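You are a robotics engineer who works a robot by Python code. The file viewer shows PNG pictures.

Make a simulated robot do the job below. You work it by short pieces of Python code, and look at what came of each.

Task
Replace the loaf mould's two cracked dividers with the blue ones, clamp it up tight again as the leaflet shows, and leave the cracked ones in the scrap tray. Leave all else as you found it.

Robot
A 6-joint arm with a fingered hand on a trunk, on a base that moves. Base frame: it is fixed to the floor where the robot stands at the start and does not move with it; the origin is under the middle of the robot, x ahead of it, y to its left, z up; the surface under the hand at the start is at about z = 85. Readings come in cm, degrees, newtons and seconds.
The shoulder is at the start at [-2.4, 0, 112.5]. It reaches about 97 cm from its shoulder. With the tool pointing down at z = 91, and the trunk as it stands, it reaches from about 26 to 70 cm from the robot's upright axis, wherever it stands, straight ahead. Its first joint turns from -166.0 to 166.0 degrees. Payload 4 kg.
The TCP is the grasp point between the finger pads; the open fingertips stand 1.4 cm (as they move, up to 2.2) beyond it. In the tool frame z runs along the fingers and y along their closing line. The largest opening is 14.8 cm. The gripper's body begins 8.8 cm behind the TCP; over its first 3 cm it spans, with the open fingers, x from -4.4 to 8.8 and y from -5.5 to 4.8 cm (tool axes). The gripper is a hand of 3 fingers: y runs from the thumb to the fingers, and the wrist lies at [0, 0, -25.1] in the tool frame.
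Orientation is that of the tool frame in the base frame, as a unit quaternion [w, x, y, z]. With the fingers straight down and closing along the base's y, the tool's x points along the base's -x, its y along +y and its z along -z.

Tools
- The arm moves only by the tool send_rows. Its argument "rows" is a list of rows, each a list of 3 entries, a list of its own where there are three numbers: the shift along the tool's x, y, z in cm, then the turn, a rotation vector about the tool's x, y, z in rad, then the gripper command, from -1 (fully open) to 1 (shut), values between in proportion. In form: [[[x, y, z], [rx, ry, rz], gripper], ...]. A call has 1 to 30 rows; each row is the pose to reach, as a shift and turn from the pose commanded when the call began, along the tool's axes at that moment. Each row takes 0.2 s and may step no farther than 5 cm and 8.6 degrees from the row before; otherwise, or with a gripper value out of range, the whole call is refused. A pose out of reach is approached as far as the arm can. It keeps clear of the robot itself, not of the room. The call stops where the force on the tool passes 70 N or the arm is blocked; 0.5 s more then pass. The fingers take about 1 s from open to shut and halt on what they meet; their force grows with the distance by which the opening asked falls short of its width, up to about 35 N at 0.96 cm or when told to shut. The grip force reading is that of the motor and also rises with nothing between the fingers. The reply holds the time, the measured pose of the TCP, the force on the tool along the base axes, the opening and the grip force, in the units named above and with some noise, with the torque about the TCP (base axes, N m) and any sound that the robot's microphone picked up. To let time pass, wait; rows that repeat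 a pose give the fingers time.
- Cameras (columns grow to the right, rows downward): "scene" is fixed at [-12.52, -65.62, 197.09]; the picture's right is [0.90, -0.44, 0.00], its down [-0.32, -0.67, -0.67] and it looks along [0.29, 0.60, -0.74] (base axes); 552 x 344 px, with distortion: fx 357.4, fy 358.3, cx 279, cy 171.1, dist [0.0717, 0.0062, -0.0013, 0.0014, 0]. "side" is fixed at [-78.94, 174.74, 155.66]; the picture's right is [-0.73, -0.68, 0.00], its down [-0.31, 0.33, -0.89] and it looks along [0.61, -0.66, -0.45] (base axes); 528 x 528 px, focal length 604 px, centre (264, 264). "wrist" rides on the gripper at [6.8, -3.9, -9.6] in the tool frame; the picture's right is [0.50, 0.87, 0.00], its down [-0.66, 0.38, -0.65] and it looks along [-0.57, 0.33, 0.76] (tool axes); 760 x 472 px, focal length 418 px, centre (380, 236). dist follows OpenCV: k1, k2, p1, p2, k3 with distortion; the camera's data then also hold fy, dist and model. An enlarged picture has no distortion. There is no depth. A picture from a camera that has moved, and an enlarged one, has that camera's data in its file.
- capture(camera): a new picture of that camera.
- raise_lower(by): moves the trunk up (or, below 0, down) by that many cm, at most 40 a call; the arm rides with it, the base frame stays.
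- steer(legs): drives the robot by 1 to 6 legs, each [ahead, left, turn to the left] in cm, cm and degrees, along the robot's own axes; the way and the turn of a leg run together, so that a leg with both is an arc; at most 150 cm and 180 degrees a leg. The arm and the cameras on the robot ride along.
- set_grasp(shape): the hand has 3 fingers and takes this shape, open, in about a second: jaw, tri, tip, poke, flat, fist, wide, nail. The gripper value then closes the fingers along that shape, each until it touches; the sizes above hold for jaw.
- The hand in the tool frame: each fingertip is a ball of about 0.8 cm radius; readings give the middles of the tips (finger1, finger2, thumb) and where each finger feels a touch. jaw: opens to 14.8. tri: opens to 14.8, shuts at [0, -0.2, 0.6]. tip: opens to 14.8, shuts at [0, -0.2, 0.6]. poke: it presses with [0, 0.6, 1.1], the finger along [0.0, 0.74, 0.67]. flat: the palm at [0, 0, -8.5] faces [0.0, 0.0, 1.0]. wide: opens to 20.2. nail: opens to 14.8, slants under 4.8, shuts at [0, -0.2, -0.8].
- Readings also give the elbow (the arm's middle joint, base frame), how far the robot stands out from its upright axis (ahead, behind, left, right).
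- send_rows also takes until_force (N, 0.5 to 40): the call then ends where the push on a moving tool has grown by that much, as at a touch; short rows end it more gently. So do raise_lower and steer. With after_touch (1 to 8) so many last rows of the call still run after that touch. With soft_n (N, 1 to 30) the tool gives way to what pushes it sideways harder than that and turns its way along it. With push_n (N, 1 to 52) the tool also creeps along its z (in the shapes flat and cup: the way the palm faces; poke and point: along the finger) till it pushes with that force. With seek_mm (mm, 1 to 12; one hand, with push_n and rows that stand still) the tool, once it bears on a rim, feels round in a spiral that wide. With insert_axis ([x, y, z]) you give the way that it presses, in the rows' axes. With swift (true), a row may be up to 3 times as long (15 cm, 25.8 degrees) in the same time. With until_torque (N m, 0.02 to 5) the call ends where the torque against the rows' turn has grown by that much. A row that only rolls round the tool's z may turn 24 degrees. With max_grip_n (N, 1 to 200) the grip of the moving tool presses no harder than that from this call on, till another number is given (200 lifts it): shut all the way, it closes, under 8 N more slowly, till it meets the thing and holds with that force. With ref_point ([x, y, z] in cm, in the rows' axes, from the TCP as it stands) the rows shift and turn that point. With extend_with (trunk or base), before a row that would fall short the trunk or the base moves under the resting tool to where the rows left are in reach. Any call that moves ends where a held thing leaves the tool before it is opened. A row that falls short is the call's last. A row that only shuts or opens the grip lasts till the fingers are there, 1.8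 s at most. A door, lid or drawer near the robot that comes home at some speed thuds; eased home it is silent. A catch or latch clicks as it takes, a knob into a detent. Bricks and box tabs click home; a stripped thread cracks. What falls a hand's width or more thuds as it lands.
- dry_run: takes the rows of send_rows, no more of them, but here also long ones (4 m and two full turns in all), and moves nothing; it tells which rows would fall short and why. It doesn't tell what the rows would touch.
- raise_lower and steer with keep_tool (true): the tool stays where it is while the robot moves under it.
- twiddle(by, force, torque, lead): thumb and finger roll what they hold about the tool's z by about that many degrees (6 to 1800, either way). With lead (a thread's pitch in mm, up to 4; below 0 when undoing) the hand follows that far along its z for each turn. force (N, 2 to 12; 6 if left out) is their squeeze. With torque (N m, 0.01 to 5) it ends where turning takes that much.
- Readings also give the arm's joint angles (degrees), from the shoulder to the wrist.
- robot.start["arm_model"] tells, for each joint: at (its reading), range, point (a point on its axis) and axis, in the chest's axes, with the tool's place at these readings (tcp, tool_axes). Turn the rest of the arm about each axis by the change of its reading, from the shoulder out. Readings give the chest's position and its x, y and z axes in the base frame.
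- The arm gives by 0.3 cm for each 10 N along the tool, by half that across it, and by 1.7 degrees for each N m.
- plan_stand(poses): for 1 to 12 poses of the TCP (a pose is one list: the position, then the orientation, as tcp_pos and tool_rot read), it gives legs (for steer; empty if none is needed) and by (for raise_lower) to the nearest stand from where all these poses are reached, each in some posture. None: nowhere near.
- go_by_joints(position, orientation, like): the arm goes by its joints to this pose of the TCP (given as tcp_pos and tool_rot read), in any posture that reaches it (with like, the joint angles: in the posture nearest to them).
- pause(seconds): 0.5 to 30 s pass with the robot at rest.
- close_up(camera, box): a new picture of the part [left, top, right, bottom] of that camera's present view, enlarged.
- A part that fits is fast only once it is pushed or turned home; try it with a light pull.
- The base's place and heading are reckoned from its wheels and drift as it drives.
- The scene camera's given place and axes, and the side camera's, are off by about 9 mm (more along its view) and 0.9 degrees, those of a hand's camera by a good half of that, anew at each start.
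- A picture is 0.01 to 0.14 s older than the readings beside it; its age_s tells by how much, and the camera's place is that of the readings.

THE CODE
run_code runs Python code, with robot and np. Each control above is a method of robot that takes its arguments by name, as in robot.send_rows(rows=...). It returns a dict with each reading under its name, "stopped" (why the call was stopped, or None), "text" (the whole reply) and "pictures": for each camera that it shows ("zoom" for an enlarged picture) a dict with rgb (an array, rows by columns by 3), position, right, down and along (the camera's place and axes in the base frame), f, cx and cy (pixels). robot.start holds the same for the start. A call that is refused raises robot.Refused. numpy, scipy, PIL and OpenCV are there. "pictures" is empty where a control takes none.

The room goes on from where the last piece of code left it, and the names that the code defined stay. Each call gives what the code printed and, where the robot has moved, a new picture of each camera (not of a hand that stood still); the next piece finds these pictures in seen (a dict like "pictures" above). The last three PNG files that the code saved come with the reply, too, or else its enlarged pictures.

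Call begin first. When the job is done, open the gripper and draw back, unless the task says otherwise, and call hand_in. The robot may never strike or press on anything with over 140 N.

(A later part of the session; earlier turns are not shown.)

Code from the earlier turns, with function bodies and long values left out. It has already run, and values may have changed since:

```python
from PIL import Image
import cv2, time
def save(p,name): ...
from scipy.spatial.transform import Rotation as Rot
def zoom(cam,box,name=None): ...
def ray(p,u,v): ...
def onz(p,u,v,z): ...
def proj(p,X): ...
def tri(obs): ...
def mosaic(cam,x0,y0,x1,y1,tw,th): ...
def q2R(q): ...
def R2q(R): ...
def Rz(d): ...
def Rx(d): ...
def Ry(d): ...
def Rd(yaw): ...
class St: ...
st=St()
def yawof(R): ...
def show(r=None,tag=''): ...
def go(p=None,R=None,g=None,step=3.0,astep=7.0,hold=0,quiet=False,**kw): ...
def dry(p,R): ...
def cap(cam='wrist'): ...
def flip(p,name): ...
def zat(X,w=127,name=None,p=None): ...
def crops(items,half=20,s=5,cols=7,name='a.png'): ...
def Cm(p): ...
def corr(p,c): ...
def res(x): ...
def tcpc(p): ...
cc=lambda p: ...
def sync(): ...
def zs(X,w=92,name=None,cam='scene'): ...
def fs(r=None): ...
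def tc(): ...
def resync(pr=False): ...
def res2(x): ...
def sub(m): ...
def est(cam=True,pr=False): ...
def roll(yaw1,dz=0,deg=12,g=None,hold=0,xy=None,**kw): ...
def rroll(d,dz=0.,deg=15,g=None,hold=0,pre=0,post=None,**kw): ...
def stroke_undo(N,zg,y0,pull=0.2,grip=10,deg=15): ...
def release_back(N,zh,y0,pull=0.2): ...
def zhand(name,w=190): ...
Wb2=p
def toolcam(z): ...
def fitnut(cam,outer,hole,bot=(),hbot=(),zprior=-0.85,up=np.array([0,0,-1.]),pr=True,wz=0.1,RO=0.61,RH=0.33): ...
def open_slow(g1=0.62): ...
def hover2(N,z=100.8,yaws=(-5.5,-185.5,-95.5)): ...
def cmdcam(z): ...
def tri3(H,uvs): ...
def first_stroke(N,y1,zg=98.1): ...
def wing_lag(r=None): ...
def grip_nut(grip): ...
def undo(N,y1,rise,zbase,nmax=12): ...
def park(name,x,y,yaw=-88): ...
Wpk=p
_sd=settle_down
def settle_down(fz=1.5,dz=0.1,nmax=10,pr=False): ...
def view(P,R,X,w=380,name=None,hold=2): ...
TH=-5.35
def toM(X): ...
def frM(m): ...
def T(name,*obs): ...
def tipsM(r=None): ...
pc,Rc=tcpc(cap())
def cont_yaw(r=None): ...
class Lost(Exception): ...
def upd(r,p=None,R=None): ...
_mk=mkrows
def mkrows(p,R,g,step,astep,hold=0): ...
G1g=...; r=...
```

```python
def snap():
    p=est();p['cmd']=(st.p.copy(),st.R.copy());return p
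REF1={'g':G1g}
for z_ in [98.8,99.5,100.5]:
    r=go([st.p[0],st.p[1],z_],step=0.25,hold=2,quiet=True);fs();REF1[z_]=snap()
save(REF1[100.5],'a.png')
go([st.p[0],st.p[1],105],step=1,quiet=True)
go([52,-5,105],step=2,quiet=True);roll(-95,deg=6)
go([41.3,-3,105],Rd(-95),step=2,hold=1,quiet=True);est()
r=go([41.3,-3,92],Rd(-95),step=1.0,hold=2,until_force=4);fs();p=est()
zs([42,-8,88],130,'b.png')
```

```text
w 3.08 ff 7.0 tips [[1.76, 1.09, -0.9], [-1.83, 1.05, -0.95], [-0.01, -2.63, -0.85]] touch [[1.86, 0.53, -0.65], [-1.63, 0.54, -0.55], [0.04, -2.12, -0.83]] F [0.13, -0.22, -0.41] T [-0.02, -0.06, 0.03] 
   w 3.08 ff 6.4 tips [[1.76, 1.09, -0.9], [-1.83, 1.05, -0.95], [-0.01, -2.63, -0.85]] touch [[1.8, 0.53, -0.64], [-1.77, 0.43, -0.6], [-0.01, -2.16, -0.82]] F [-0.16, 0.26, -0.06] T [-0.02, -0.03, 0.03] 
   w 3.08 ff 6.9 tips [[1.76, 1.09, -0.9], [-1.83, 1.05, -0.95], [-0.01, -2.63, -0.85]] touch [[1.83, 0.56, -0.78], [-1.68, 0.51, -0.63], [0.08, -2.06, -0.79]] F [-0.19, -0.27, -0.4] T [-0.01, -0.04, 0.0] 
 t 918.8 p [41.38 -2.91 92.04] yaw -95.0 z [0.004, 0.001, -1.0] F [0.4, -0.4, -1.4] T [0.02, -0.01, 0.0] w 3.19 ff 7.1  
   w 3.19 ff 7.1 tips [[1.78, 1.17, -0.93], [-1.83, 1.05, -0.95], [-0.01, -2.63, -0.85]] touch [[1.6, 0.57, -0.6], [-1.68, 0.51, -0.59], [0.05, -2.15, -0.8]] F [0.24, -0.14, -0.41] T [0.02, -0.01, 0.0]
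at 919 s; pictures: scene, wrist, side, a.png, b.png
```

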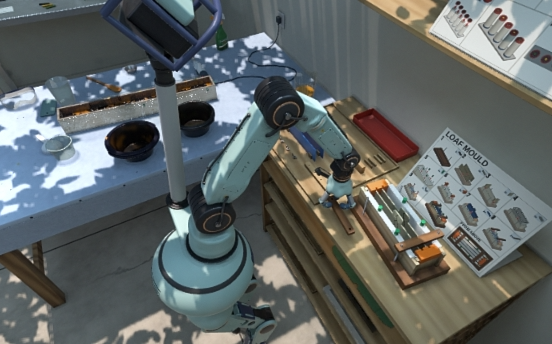

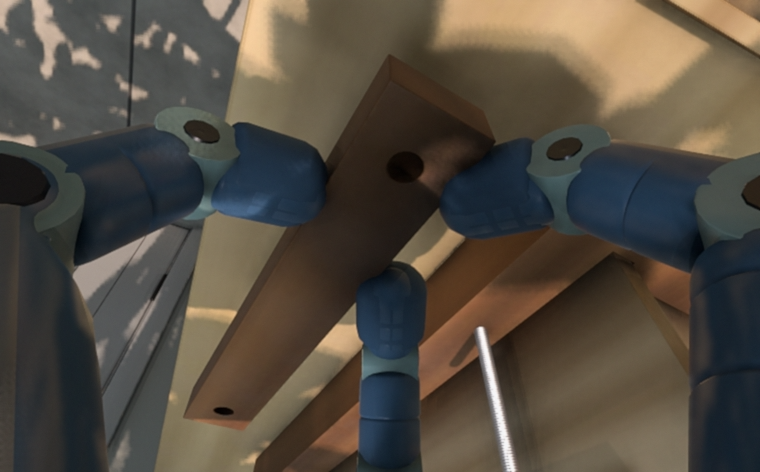

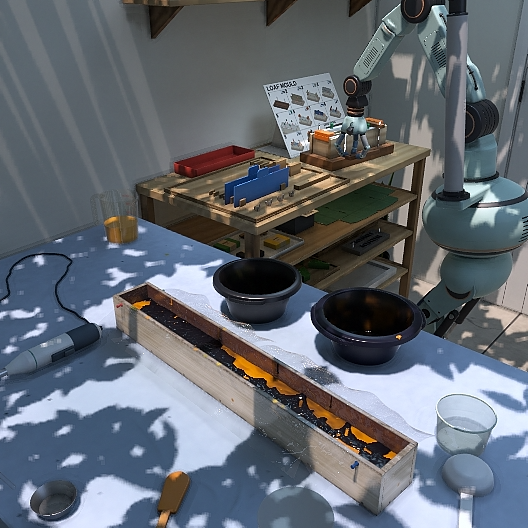

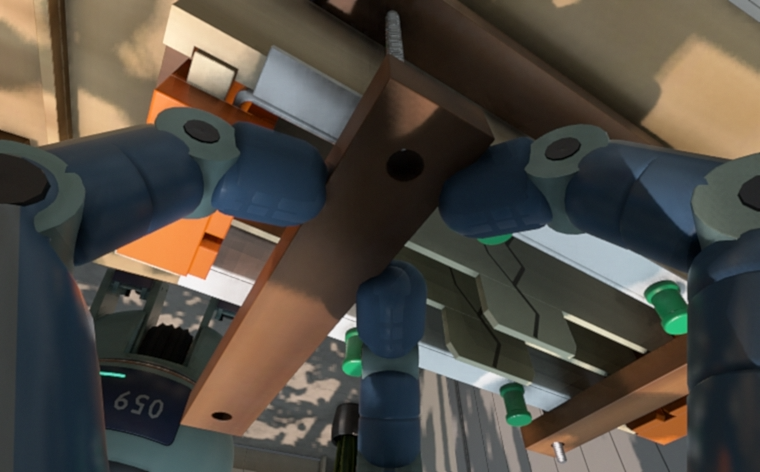

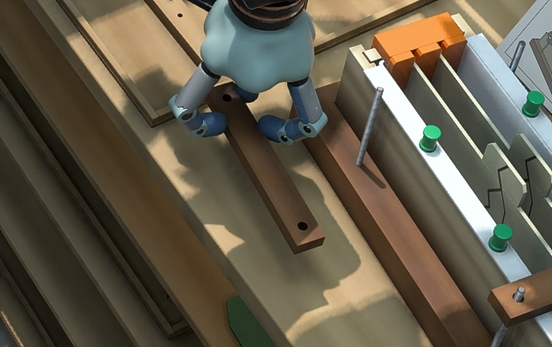

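```python
r=go([41.2,-3.3,86.6],Rd(-95),step=0.6,hold=1,until_force=3);est()
r=_sd(fz=1.5,dz=0.15,nmax=14,pr=True);fs()
if r is not None:
    BAR1=(st.p.copy(),st.R.copy());save(cap(),'a.png')
    r=go(g=0.38,hold=4,quiet=True);fs()
    r=go(st.p+[0,0,3],step=0.6,hold=2,quiet=True);fs();p=snap();BAR1v=p
```

```text
t 921.4 p [41.5  -3.3  86.67] yaw -95.0 z [0.004, 0.001, -1.0] F [0.1, 0.1, -1.3] T [0.01, 0.01, 0.0] w 3.19 ff 7.0  
  z cmd 86.44 meas 86.48 [-0.19, 0.09, -0.66] 3.19
  z cmd 86.29 meas 86.21 [-0.36, -0.16, -0.36] 3.19
  z cmd 86.14 meas 86.06 [-0.16, -0.12, -0.38] 3.19
  z cmd 85.99 meas 85.83 [-0.05, -0.42, -0.63] 3.19
  z cmd 85.84 meas 85.73 [-0.03, -0.24, -0.24] 3.18
  z cmd 85.69 meas 85.62 [-0.16, 0.25, 0.04] 3.18
  z cmd 85.54 meas 85.52 [0.0, 0.16, 0.33] 3.19
  z cmd 85.39 meas 85.45 [0.21, 0.17, 3.73] 3.23
   w 3.23 ff 7.4 tips [[1.77, 1.14, -0.93], [-1.8, 1.13, -1.09], [0.01, -2.57, -0.98]] touch [[1.69, 0.51, -0.54], [-1.69, 0.47, -0.51], [-0.03, -2.03, -0.73]] F [0.21, 0.17, 3.73] T [0.0, 0.0, 0.04] 
   w 4.74 ff 0.0 tips [[2.65, 1.56, -0.76], [-2.7, 1.46, -0.87], [-0.05, -3.13, -0.79]] touch None F [-0.02, 0.07, 0.97] T [0.0, 0.04, 0.01] 
   w 4.71 ff 0.1 tips [[2.65, 1.56, -0.76], [-2.7, 1.46, -0.87], [-0.05, -3.13, -0.79]] touch None F [-0.17, -0.2, -0.23] T [0.02, 0.0, -0.01]
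at 932 s; pictures: scene, wrist, side, a.png
```

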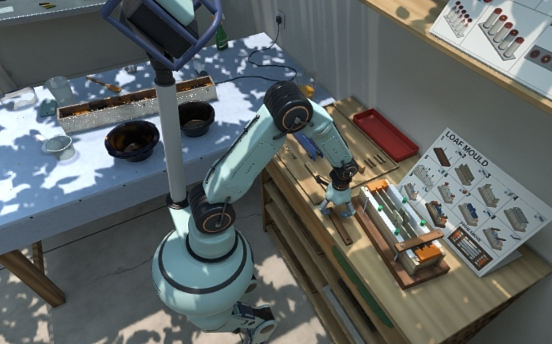

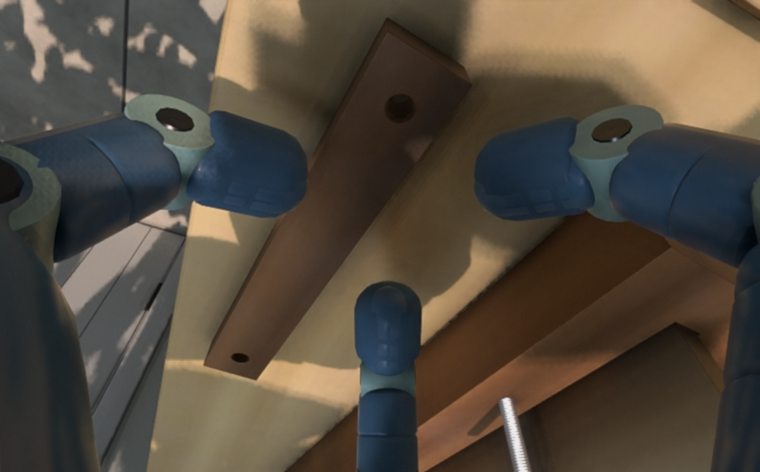

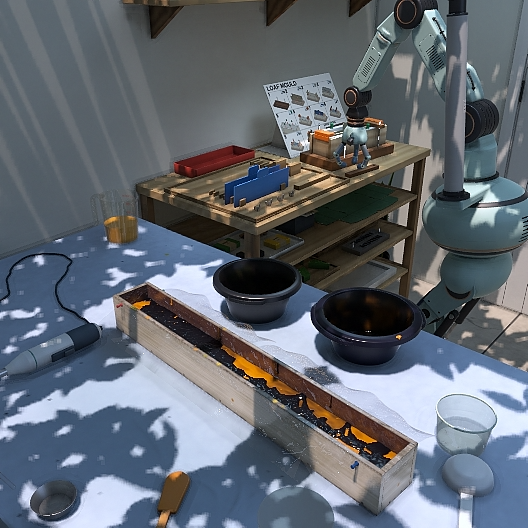

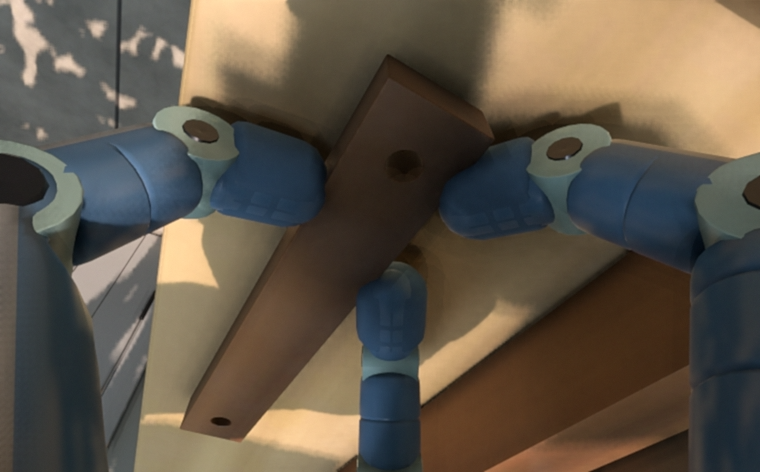

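```python
go([st.p[0],st.p[1],105],step=2,quiet=True);st.yaw=-95
go(frM([-4.95,-9.25,105]),Rd(TH),step=3,hold=1,quiet=True);st.yaw=TH;est()
go(frM([-4.95,-9.25,99.5]),Rd(TH),step=1,hold=2);p=snap();print(tipsM())
im=p['rgb'].copy();q=cc(p)
def draw(im,q,pts,closed=True,col=(0,255,255)):
    uv=np.array([proj(q,X) for X in pts]);cv2.polylines(im,[np.round(uv*16).astype(np.int32)],closed,col,1,cv2.LINE_AA,4)
draw(im,q,[frM([u,v,98]) for u,v in [(-8.2,-11.25),(8.2,-11.25),(8.2,-8.75),(-8.2,-8.75)]])
draw(im,q,[frM([u,v,97.75]) for u,v in [(-3.6,-13.35),(3.6,-13.35),(3.6,-15.95),(-3.6,-15.95)]])
Image.fromarray(im).save('a.png')
```

```text
t 938.8 p [ 49.43 -28.84  99.56] yaw -5.3 z [0.0, 0.006, -1.0] F [0.2, 0.4, 0.0] T [0.05, -0.02, -0.01] w 4.71 ff 0.0  
[[ -7.61  -7.7  100.26]
 [ -2.26  -7.8  100.37]
 [ -4.91 -12.39 100.29]]
at 939 s; pictures: scene, wrist, side, a.png
```

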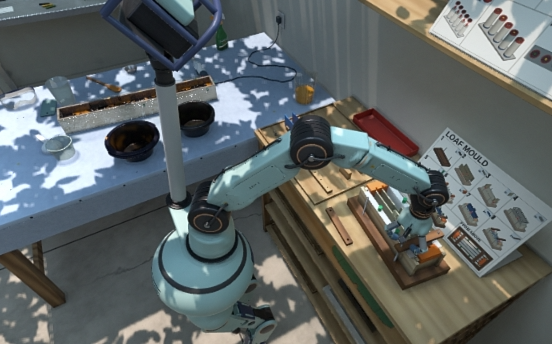

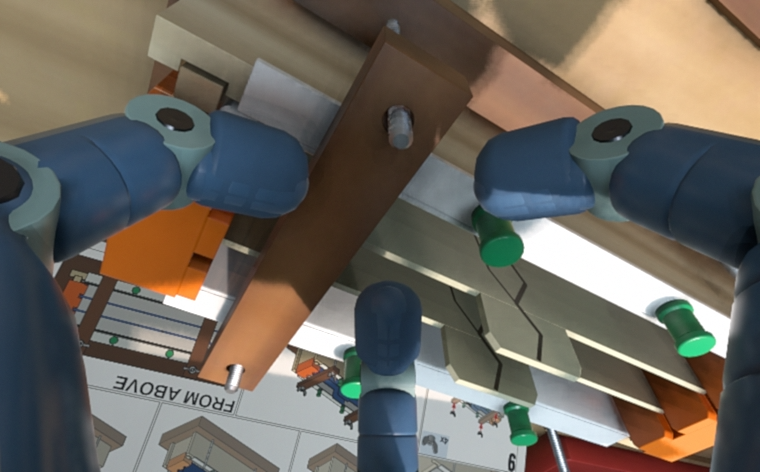

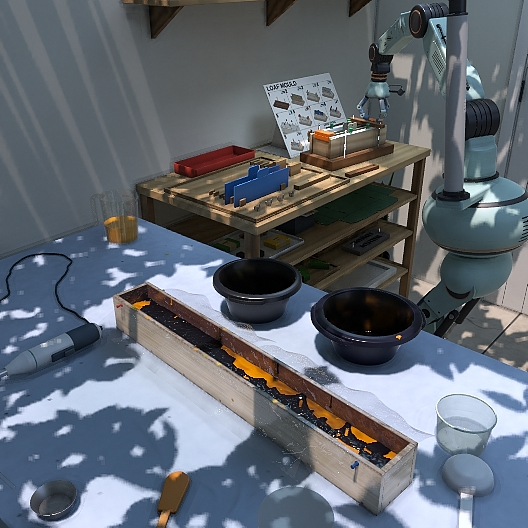

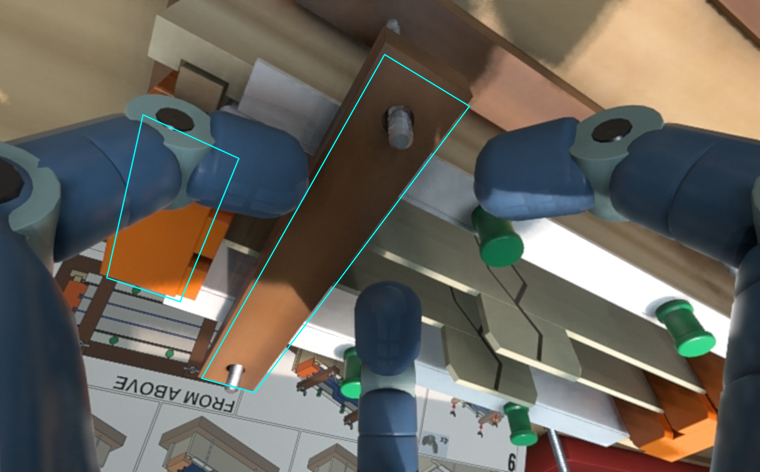

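```python
r=go(frM([-4.95,-9.2,97.0]),step=0.3,hold=2,until_force=3);fs()
assert not r['stopped']
est();r=grip_nut(8);r=go(hold=3,quiet=True);fs();REF2={'g':snap()}
for z_ in [97.4,98.0,98.8,99.5,100.5]:
    r=go([st.p[0],st.p[1],z_],step=0.2,hold=2,quiet=True);print(z_,r['mean force'],r['grip_width']);REF2[z_]=snap()
    assert r['mean force'][2]>-3.5
save(REF2[100.5],'a.png')
go([st.p[0],st.p[1],105],step=1,quiet=True)
go([45,-23,105],step=2,quiet=True);roll(-91,deg=6)
go([40.3,-22.7,105],Rd(-91),step=2,hold=1,quiet=True);est()
r=go([40.3,-22.7,90],Rd(-91),step=1.0,hold=2,until_force=4);fs();p=est()
zs([42,-22,88],130,'b.png');
```

```text
t 941.2 p [ 49.35 -28.76  97.  ] yaw -5.3 z [0.0, 0.006, -1.0] F [0.0, 0.3, 0.9] T [0.01, -0.02, -0.03] w 4.71 ff 0.0  
   w 4.71 ff 0.0 tips [[2.65, 1.56, -0.76], [-2.7, 1.46, -0.87], [-0.05, -3.13, -0.79]] touch None F [-0.33, 0.23, -0.08] T [0.01, -0.02, -0.03] 
   w 2.86 ff 8.0 tips [[1.6, 1.15, -0.91], [-1.44, 1.12, -0.93], [0.04, -2.71, -0.85]] touch [[1.62, 0.53, -0.35], [-1.24, 0.39, -0.51], [0.04, -2.19, -0.81]] F [0.07, -0.17, 0.01] T [-0.04, -0.02, 0.06] 
97.4 [-1.34, 0.21, -0.67] 2.78
98.0 [-1.05, 0.1, -0.71] 2.78
98.8 [0.64, 0.6, -0.35] 2.78
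99.5 [-0.89, 0.28, -0.49] 2.82
100.5 [-0.11, 0.07, -0.42] 2.84
 t 964.4 p [ 40.34 -22.86  89.95] yaw -90.8 z [0.001, -0.001, -1.0] F [0.3, -0.3, -0.1] T [0.04, -0.03, 0.03] w 2.85 ff 8.6  
   w 2.85 ff 8.6 tips [[1.57, 1.13, -0.93], [-1.58, 0.97, -0.91], [0.04, -2.71, -0.85]] touch [[1.57, 0.38, -0.5], [-1.52, 0.48, -0.51], [-0.03, -2.18, -0.64]] F [0.09, -0.41, -0.6] T [0.04, -0.03, 0.03]
at 964 s; pictures: scene, wrist, side, a.png, b.png
```

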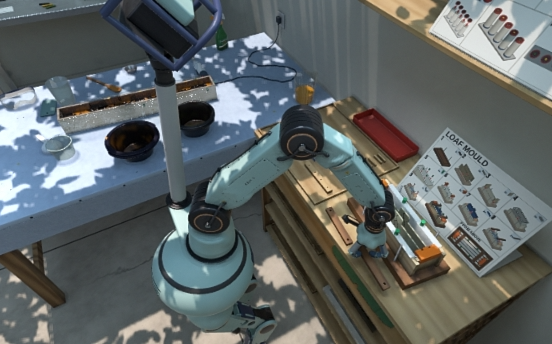

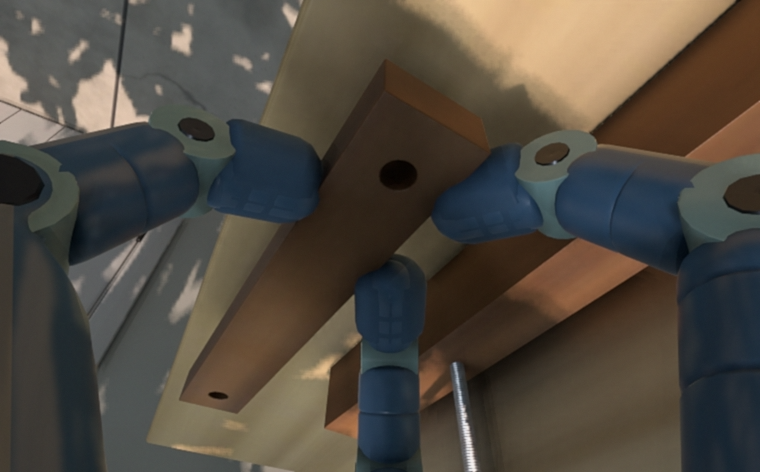

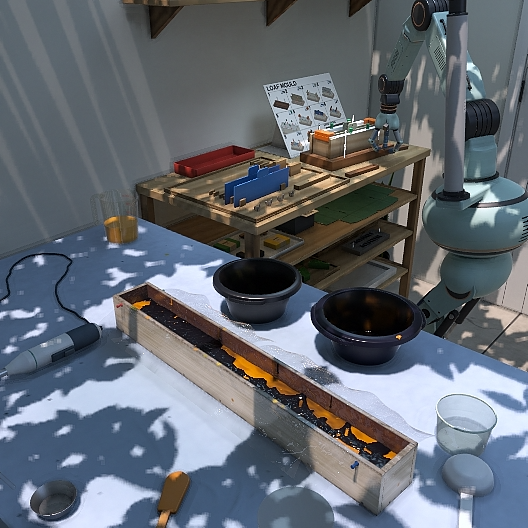

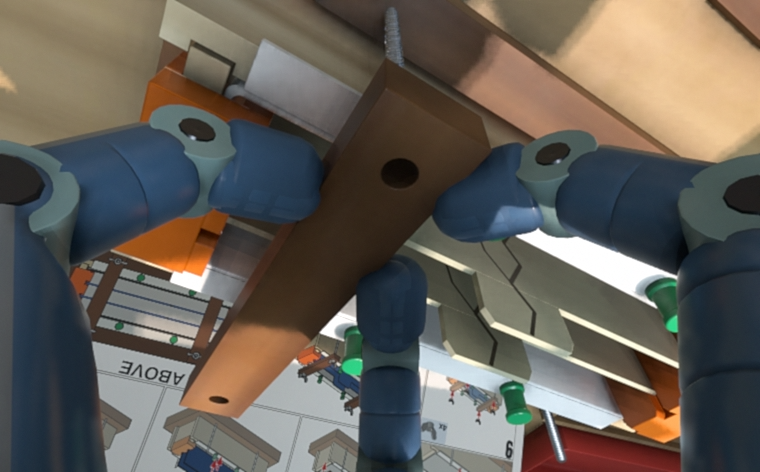

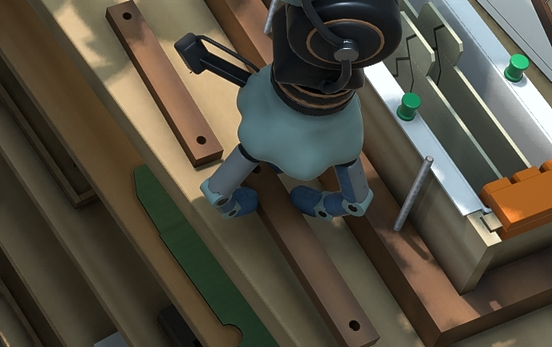

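```python
r=go([40.3,-22.7,86.3],Rd(-91),step=0.4,hold=1,quiet=True);est();print(r['contact_force'])
r=_sd(fz=1.8,dz=0.13,nmax=12,pr=True);fs()
if r is not None:
    BAR2=(st.p.copy(),st.R.copy());save(cap(),'a.png')
    r=go(g=0.38,hold=4,quiet=True);fs()
    r=go(st.p+[0,0,3],step=0.6,hold=2,quiet=True);fs();p=snap();BAR2v=p;save(p,'b.png')
    go([st.p[0],st.p[1],107],step=2,quiet=True)
    r=robot.set_grasp(shape='tip');st.g=-1;upd(r,st.p,st.R)
    F1=view(frM([-3,0,106]),Rd(-35.35),frM([0,0,98]),420,'c.png')
```

```text
[-0.6, 0.1, -1.2]
  z cmd 86.16 meas 86.18 [0.57, 0.03, 0.41] 2.84
  z cmd 86.03 meas 86.09 [-0.47, -0.17, 0.02] 2.84
  z cmd 85.90 meas 85.92 [0.21, 0.26, 0.0] 2.84
  z cmd 85.77 meas 85.86 [-0.55, -0.34, 0.27] 2.84
  z cmd 85.64 meas 85.59 [-0.23, 0.29, 0.28] 2.84
  z cmd 85.51 meas 85.55 [0.16, 0.22, 0.62] 2.84
  z cmd 85.38 meas 85.37 [-0.12, -0.33, 0.24] 2.84
  z cmd 85.25 meas 85.33 [-0.06, 0.01, 2.39] 2.85
   w 2.85 ff 8.1 tips [[1.57, 1.02, -0.9], [-1.58, 0.97, -0.91], [0.04, -2.71, -0.85]] touch [[1.48, 0.37, -0.55], [-1.54, 0.25, -0.33], [-0.01, -2.22, -0.78]] F [-0.06, 0.01, 2.39] T [-0.02, -0.02, 0.01] 
   w 4.73 ff 0.1 tips [[2.7, 1.63, -0.81], [-2.66, 1.56, -0.86], [0.04, -3.21, -0.8]] touch None F [-0.08, 0.27, 0.79] T [-0.02, 0.02, -0.01] 
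   w 4.73 ff 0.1 tips [[2.7, 1.63, -0.81], [-2.66, 1.56, -0.86], [0.04, -3.21, -0.8]] touch None F [-0.06, 0.23, 0.34] T [0.0, 0.01, 0.03]
at 982 s; pictures: scene, wrist, side, a.png, b.png, c.png
```

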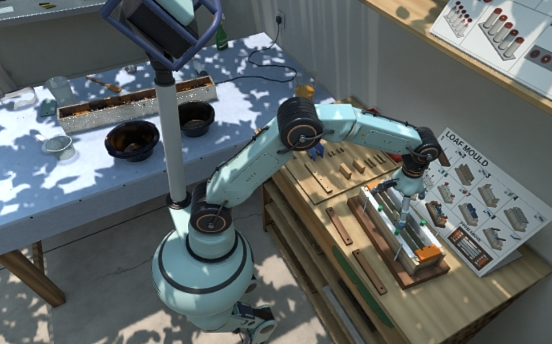

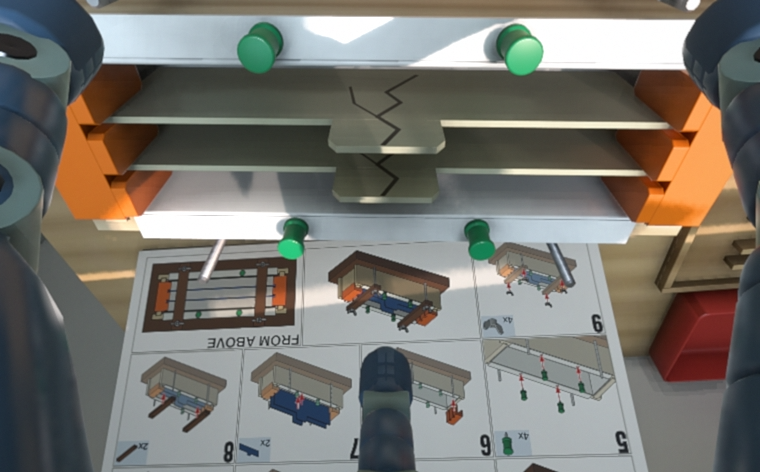

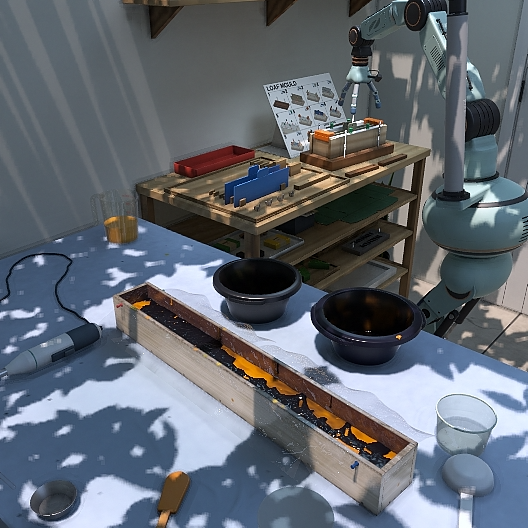

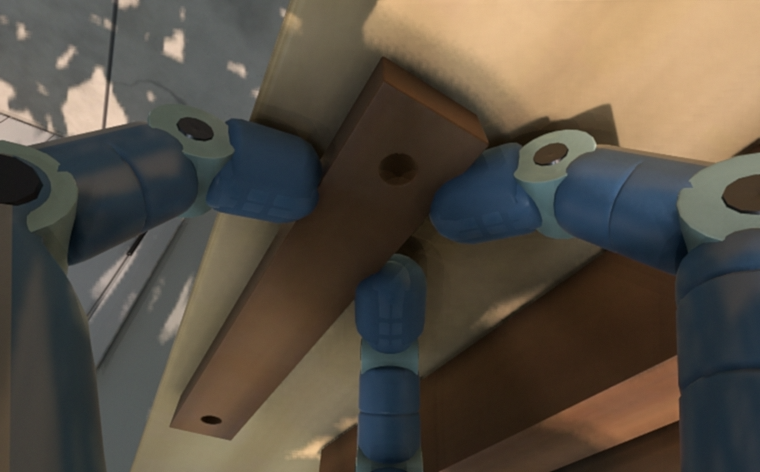

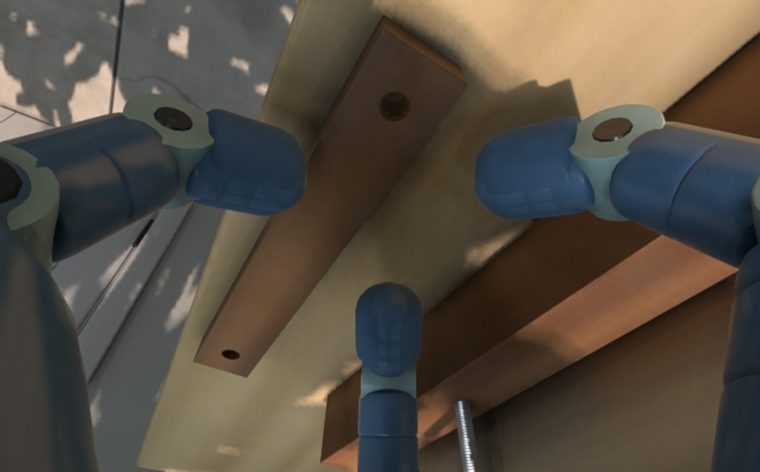

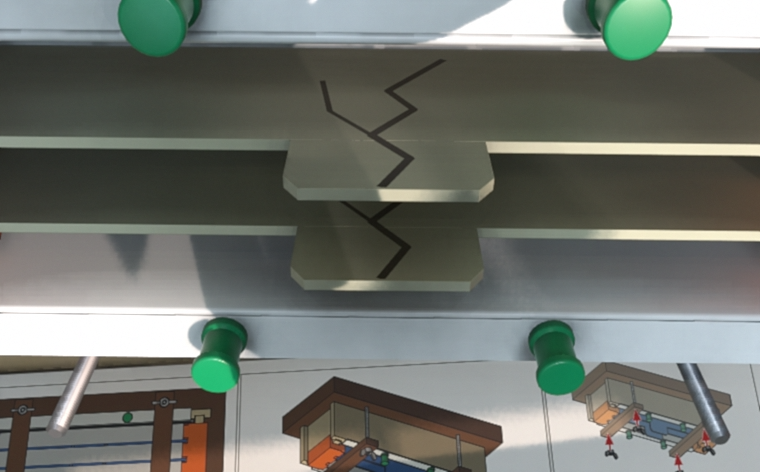

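```python
f1=cc(F1)
def onplane(q,u,v,P0,n):
    o,d=ray(q,u,v);return o+d*((np.array(P0)-o)@n)/(d@n)
Uax=Rz(TH)@np.array([1.,0,0]);Vax=Rz(TH)@np.array([0,1.,0])
for nm,uu,pts in [('near',-1.47,[(299,186),(481,189),(283,173),(494,178),(289,141),(487,143),(20,137),(740,144)]),('far',1.17,[(303,279),(470,280),(291,265),(484,268),(297,227),(479,229)])]:
    print(nm,[toM(onplane(f1,*p_,frM([uu,0,0]),Uax)).round(2).tolist() for p_ in pts])
tf=toolcam(F1['full'])
for nm,pts in [('jaw.8',[(302,176),(128,203)]),('tip1',[(343,193),(203,222)]),('tip.7',[(285,166),(118,197)]),('nail.8',[(257,158),(67,186)])]:
    print(nm,[onplane(tf,*p_,[0.9,0,0],np.array([1.,0,0])).round(2).tolist() for p_ in pts])
go(frM([-3,0,108]),Rd(-40),g=0.8,hold=4,quiet=True);fs();st.yaw=-40
zs(st.p+[0,0,4],88,'a.png','side');
for P,R in [([83,23,92],Rd(-90)),([83,23,100],Rd(-90)),([80,23,90],Ry(-45)@Rd(-90)),([79,23,90],Ry(-70)@Rd(-90)),([79,23,90],Ry(-70)@Rd(90))]:
    print(P,dry(P,R).split('fingertips')[0])
```

```text
near [[-1.47, -2.16, 98.84], [-1.47, 2.09, 98.94], [-1.47, -2.6, 98.2], [-1.47, 2.45, 98.39], [-1.47, -2.63, 96.43], [-1.47, 2.47, 96.49], [-1.47, -9.66, 96.27], [-1.47, 8.95, 96.47]]
far [[1.17, -2.23, 98.84], [1.17, 2.05, 98.84], [1.17, -2.6, 98.2], [1.17, 2.46, 98.29], [1.17, -2.61, 96.29], [1.17, 2.51, 96.34]]
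jaw.8 [[0.9, -2.62, -1.4], [0.9, -4.93, -3.95]]
tip1 [[0.9, -1.67, -1.33], [0.9, -3.91, -3.75]]
tip.7 [[0.9, -3.01, -1.33], [0.9, -5.08, -3.91]]
nail.8 [[0.9, -3.58, -1.5], [0.9, -5.66, -4.07]]
   w 6.79 ff 0.0 tips [[3.23, 1.9, 0.59], [-2.88, 1.69, 0.55], [0.01, -4.6, 0.66]] touch None F [-0.09, -0.19, 0.06] T [-0.01, -0.02, 0.03] 
[83, 23, 92] would fall short: row 1 (row 1: the arm is stretched; short by 24.9 cm and 23.0 degrees; no clear posture reaches the last pose from here; it does with the base 30.0 cm ahead and 0.0 to the left; with extend_with the robot looks for a place from which the rows are in reach)

[83, 23, 100] would fall short: row 1 (row 1: the arm is stretched; short by 25.3 cm and 24.0 degrees; no clear posture reaches the last pose from here; it does with the base 30.0 cm ahead and 0.0 to the left; with extend_with the robot looks for a place from which the rows are in reach)

[80, 23, 90] every row is in reach

[79, 23, 90] would fall short: row 1 (row 1: joint 6 at its end (1 is at the shoulder); short by 17.8 cm and 28.0 degrees; another posture of the arm reaches the last pose; with extend_with the robot looks for a place from which the rows are in reach)

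[79, 23, 90] every row is in reach
at 985 s; pictures: scene, wrist, side, a.png
```

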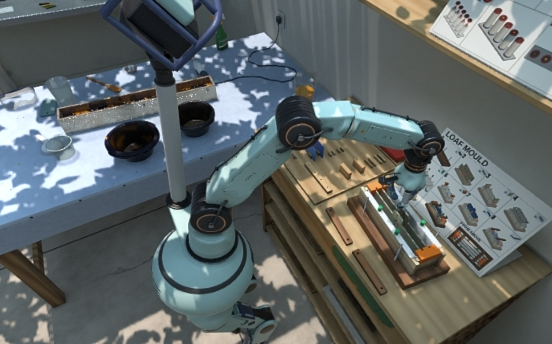

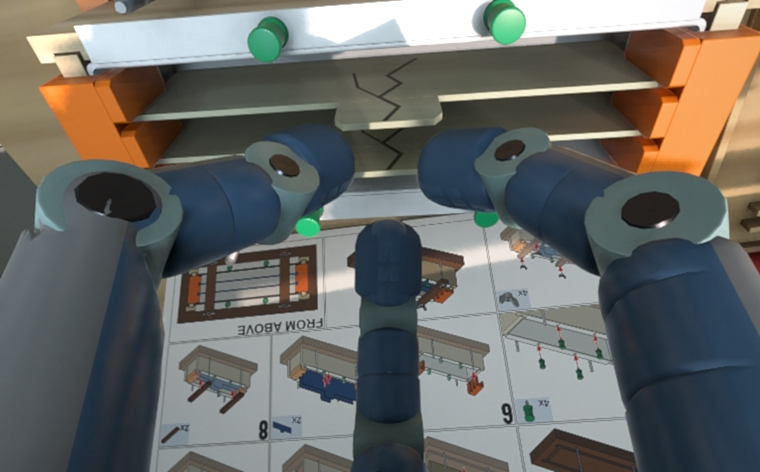

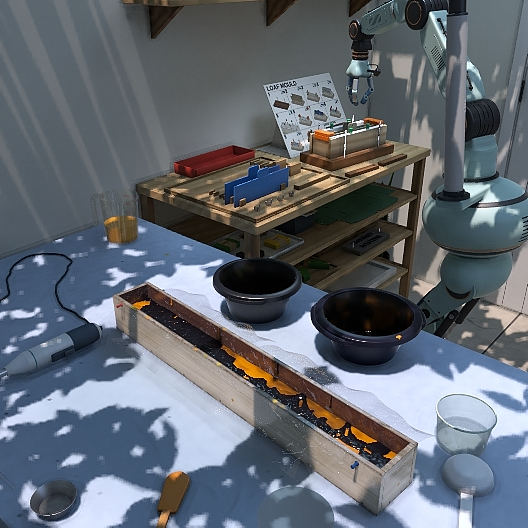

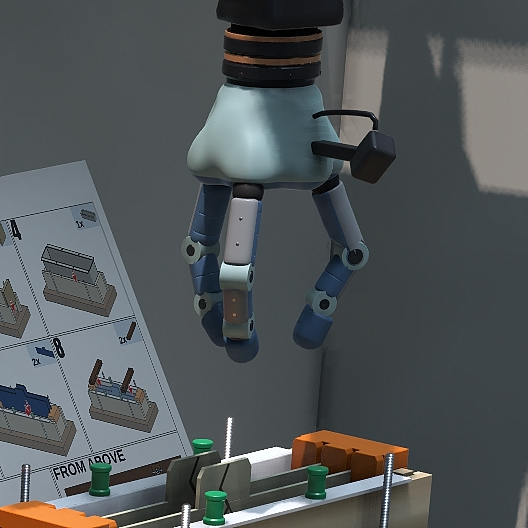

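```python
go(g=-1,hold=2,quiet=True,max_grip_n=15)
K1=view([58,14,108],Rd(-30),[80,20,87],760);K2=view([58,33,108],Rd(-30),[80,25,87],760)
K3=view([46,37,106],Rd(-30),[50,37,92],760)
save(K1['full'],'a.png');save(K2['full'],'b.png');save(K3['full'],'c.png')
```

```text
at 993 s; pictures: scene, wrist, side, a.png, b.png, c.png
```

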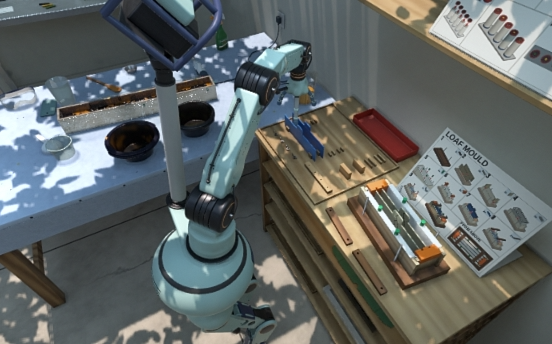

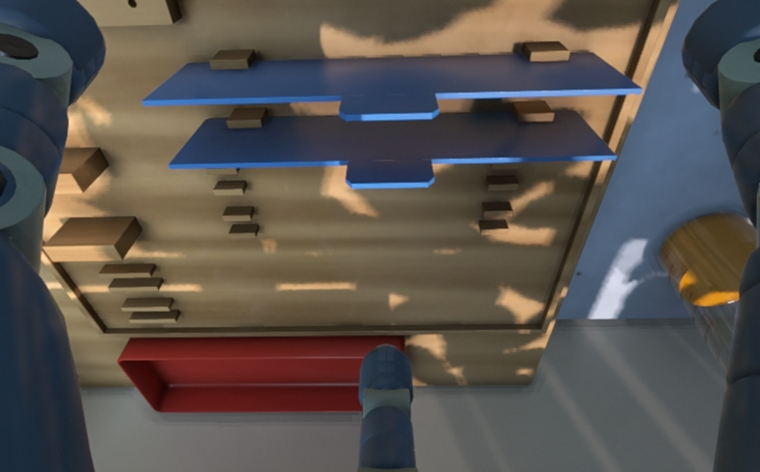

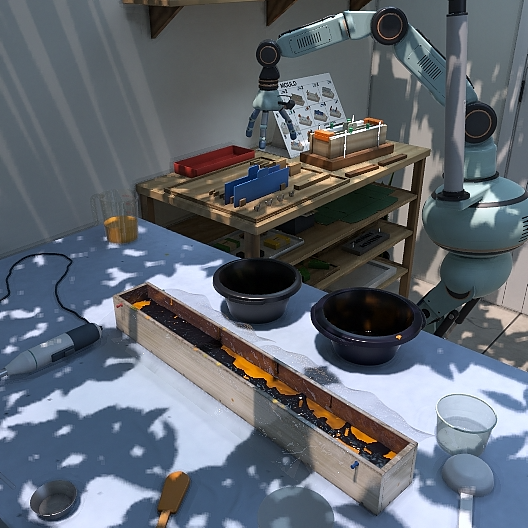

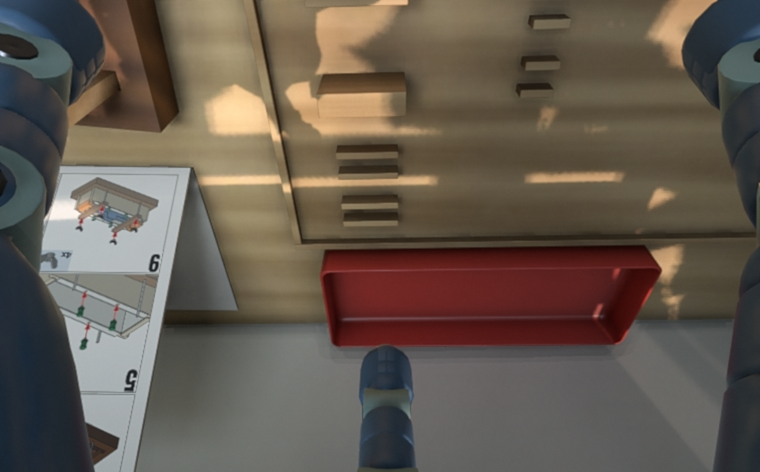

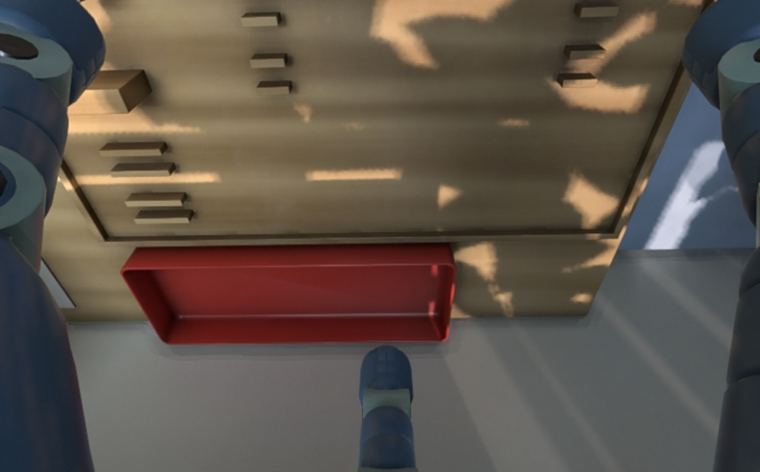

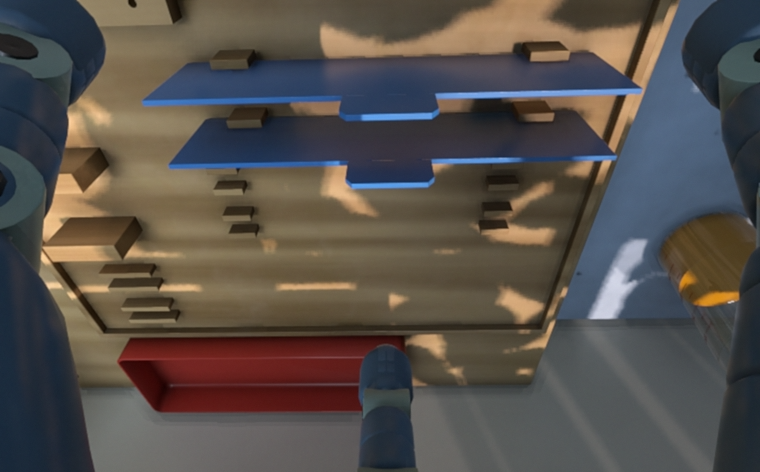

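```python
k1,k2,k3=[cc(K['full']) for K in (K1,K2,K3)]
for nm,obs in [('near -y',[(k1,321,273),(k2,121,271),(k3,118,361)]),('near +y',[(k1,662,268),(k2,455,263)]),('far -y',[(k1,332,345),(k2,163,343),(k3,156,411)]),('far +y',[(k1,619,343),(k2,447,341)]),('floor far -y',[(k1,340,319),(k2,176,316)]),('base near -y',[(k1,326,251),(k2,135,248),(k3,130,339)])]:
    print(nm,*tri(obs))
kb=cc(Wpk)
print('blue1 -y top',*tri([(k3,144,103),(kb,310,351),(cc(Wb2),480,373)]))
print('blue1 +y top',*tri([(k3,642,91),(kb,541,69)]))
print('blue2 -y top',*tri([(k3,170,165),(cc(Wb2),557,397)]))
print('blue2 +y top',*tri([(k3,616,157),(kb,600,114)]))
print('tab1',onz(k3,390,117,95.1),'tab2',onz(k3,390,185,95.1))
for t in [35,40,45,50]:
  for P in ([82,23,91.5],[83.5,23,94],[83,23,100]):
    print(t,P,dry(P,Ry(-t)@Rd(-90)).split('fingertips')[0][:110].strip())
```

```text
near -y [79.76  7.86 88.72] [0.03, 0.06, 0.08]
near +y [78.7  39.62 88.61] [0.17, 0.17]
far -y [91.33  8.01 88.66] [0.01, 0.07, 0.07]
far +y [90.81 40.16 88.48] [0.02, 0.02]
floor far -y [90.04  8.78 85.91] [0.08, 0.08]
base near -y [79.34  8.12 86.04] [0.06, 0.14, 0.13]
blue1 -y top [48.59 23.94 92.62] [0.04, 0.06, 0.04]
blue1 +y top [47.65 50.75 92.89] [0.03, 0.03]
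blue2 -y top [52.42 24.2  92.71] [0.02, 0.02]
blue2 +y top [51.6  50.76 93.06] [0.07, 0.07]
tab1 [48.17 37.46 95.1 ] tab2 [52.19 37.52 95.1 ]
35 [82, 23, 91.5] would fall short: row 1 (row 1: the arm is stretched; short by 2.9 cm and 5.0 degrees; no clear posture reache
35 [83.5, 23, 94] would fall short: row 1 (row 1: the arm is stretched; short by 5.5 cm and 9.0 degrees; no clear posture reache
35 [83, 23, 100] would fall short: row 1 (row 1: the arm is stretched; short by 5.6 cm and 10.0 degrees; no clear posture reach
40 [82, 23, 91.5] every row is in reach
40 [83.5, 23, 94] would fall short: row 1 (row 1: the arm is stretched; short by 2.4 cm and 4.0 degrees; no clear posture reache
40 [83, 23, 100] would fall short: row 1 (row 1: the arm is stretched; short by 2.1 cm and 3.0 degrees; no clear posture reache
45 [82, 23, 91.5] every row is in reach
45 [83.5, 23, 94] every row is in reach
45 [83, 23, 100] every row is in reach
50 [82, 23, 91.5] every row is in reach
50 [83.5, 23, 94] every row is in reach
50 [83, 23, 100] every row is in reach
at 993 s; pictures: scene, wrist, side
```

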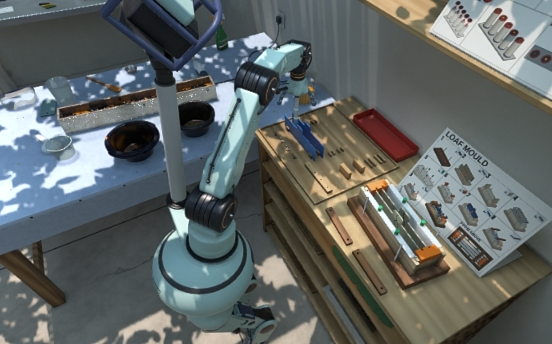

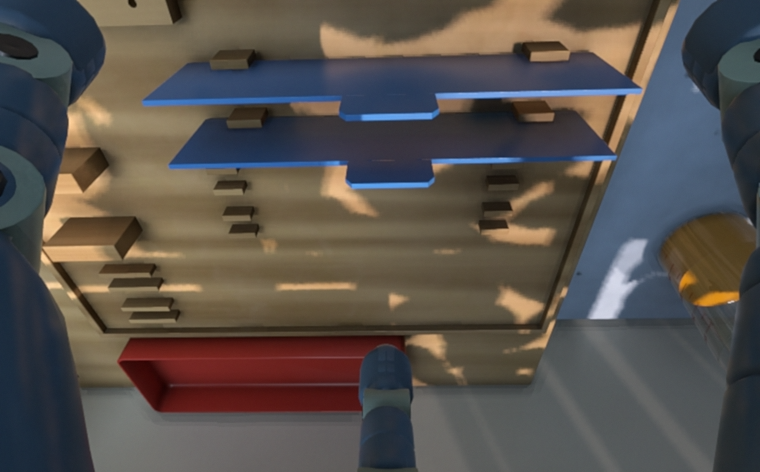

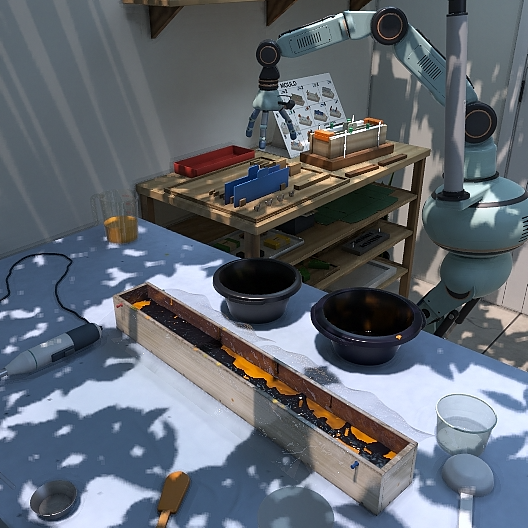

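```python
go([50,20,108],Rd(-60),step=3.5,quiet=True)
go(frM([-0.92,-0.07,104]),Rd(TH-90),g=0.75,step=3.5,hold=2,quiet=True,max_grip_n=12);st.yaw=TH-90;est()
go(frM([-0.92,-0.07,101]),Rd(TH-90),step=1,hold=2,quiet=True);fs();p=snap();print(tipsM())
def divpts(uc,z0=89.4,vc=0):
    return [[uc,vc+v,z0+z] for v,z in [(-13.35,0),(-13.35,7),(-2.55,7),(-2.55,8.9),(-2.1,9.47),(2.1,9.47),(2.55,8.9),(2.55,7),(13.35,7),(13.35,0)]]
im=p['rgb'].copy();q=cc(p)
for uc in (-1.47,1.17): draw(im,q,[frM(m) for m in divpts(uc,vc=-0.07)[2:8]],False)
Image.fromarray(im).save('a.png')
```

```text
w 1.88 ff 0.1 tips [[1.54, 0.78, 0.53], [-1.58, 0.91, 0.62], [-0.01, -1.71, 0.59]] touch None F [0.2, -0.16, -0.14] T [-0.01, 0.0, 0.0] 
[[ -0.14   1.48 100.47]
 [ -0.01  -1.64 100.38]
 [ -2.63  -0.08 100.41]]
at 998 s; pictures: scene, wrist, side, a.png
```

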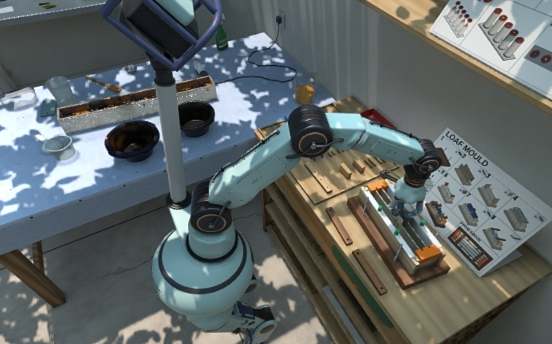

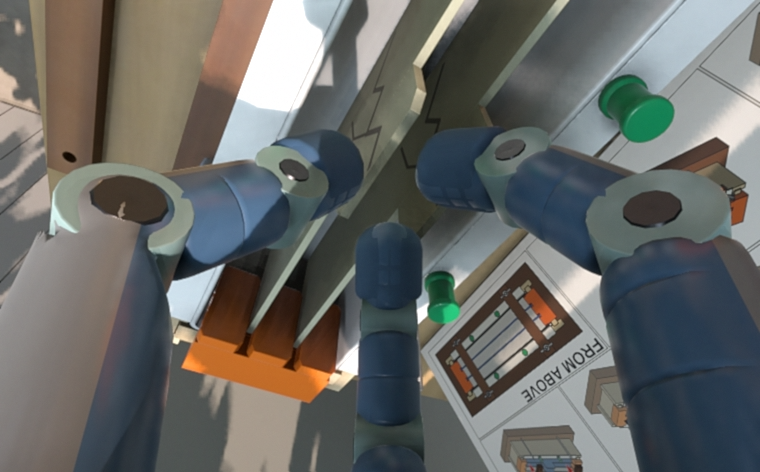

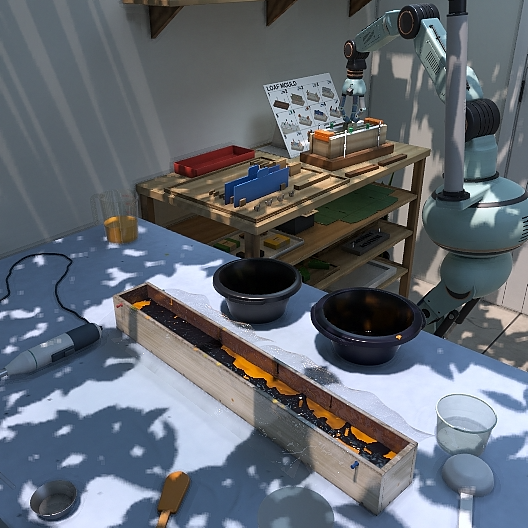

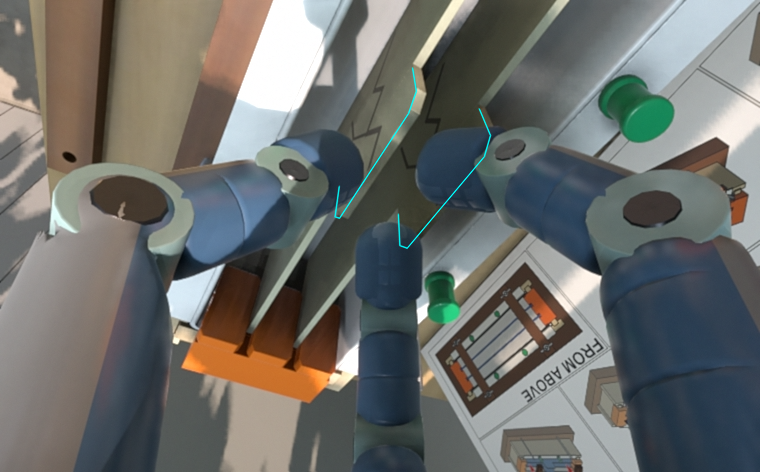

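```python
r=go(frM([-0.97,-0.07,98.25]),step=0.3,hold=2,until_force=3);fs()
assert not r['stopped']
est();r=grip_nut(14);r=go(hold=2,quiet=True);fs();REFD={'g':snap()};save(REFD['g'],'a.png')
for z_ in [98.6,99.3,100.5,102.5]:
    r=go([st.p[0],st.p[1],z_],step=0.3,hold=2,quiet=True);print(z_,r['mean force'],r['torque'],r['grip_width']);REFD[z_]=snap()
    assert r['mean force'][2]>-6
zs(frM([0,0,98]),88,'b.png','side');
```

```text
t 1001.2 p [ 54.18 -19.86  98.21] yaw -95.4 z [0.004, 0.001, -1.0] F [0.5, 0.1, 0.4] T [0.0, 0.0, -0.02] w 1.91 ff 0.2  
   w 1.91 ff 0.2 tips [[1.54, 0.78, 0.53], [-1.58, 0.91, 0.62], [-0.01, -1.71, 0.59]] touch None F [-0.45, 0.15, 0.44] T [0.0, 0.0, -0.02] 
   w 0.16 ff 14.0 tips [[0.65, 0.49, 0.48], [-0.52, 0.38, 0.45], [0.0, -0.84, 0.59]] touch [None, [-0.19, 0.29, 0.49], [-0.03, -0.35, 0.57]] F [-0.23, -0.06, 0.11] T [-0.03, 0.02, -0.02] 
98.6 [-0.43, -0.01, -0.35] [0.02, 0.03, 0.01] 0.16
99.3 [-0.56, 0.35, -0.64] [-0.01, 0.0, -0.01] 0.16
100.5 [0.04, 0.21, -0.7] [-0.03, 0.03, 0.03] 0.16
102.5 [-0.06, 0.53, -0.83] [-0.02, 0.04, 0.01] 0.16
at 1009 s; pictures: scene, wrist, side, a.png, b.png
```

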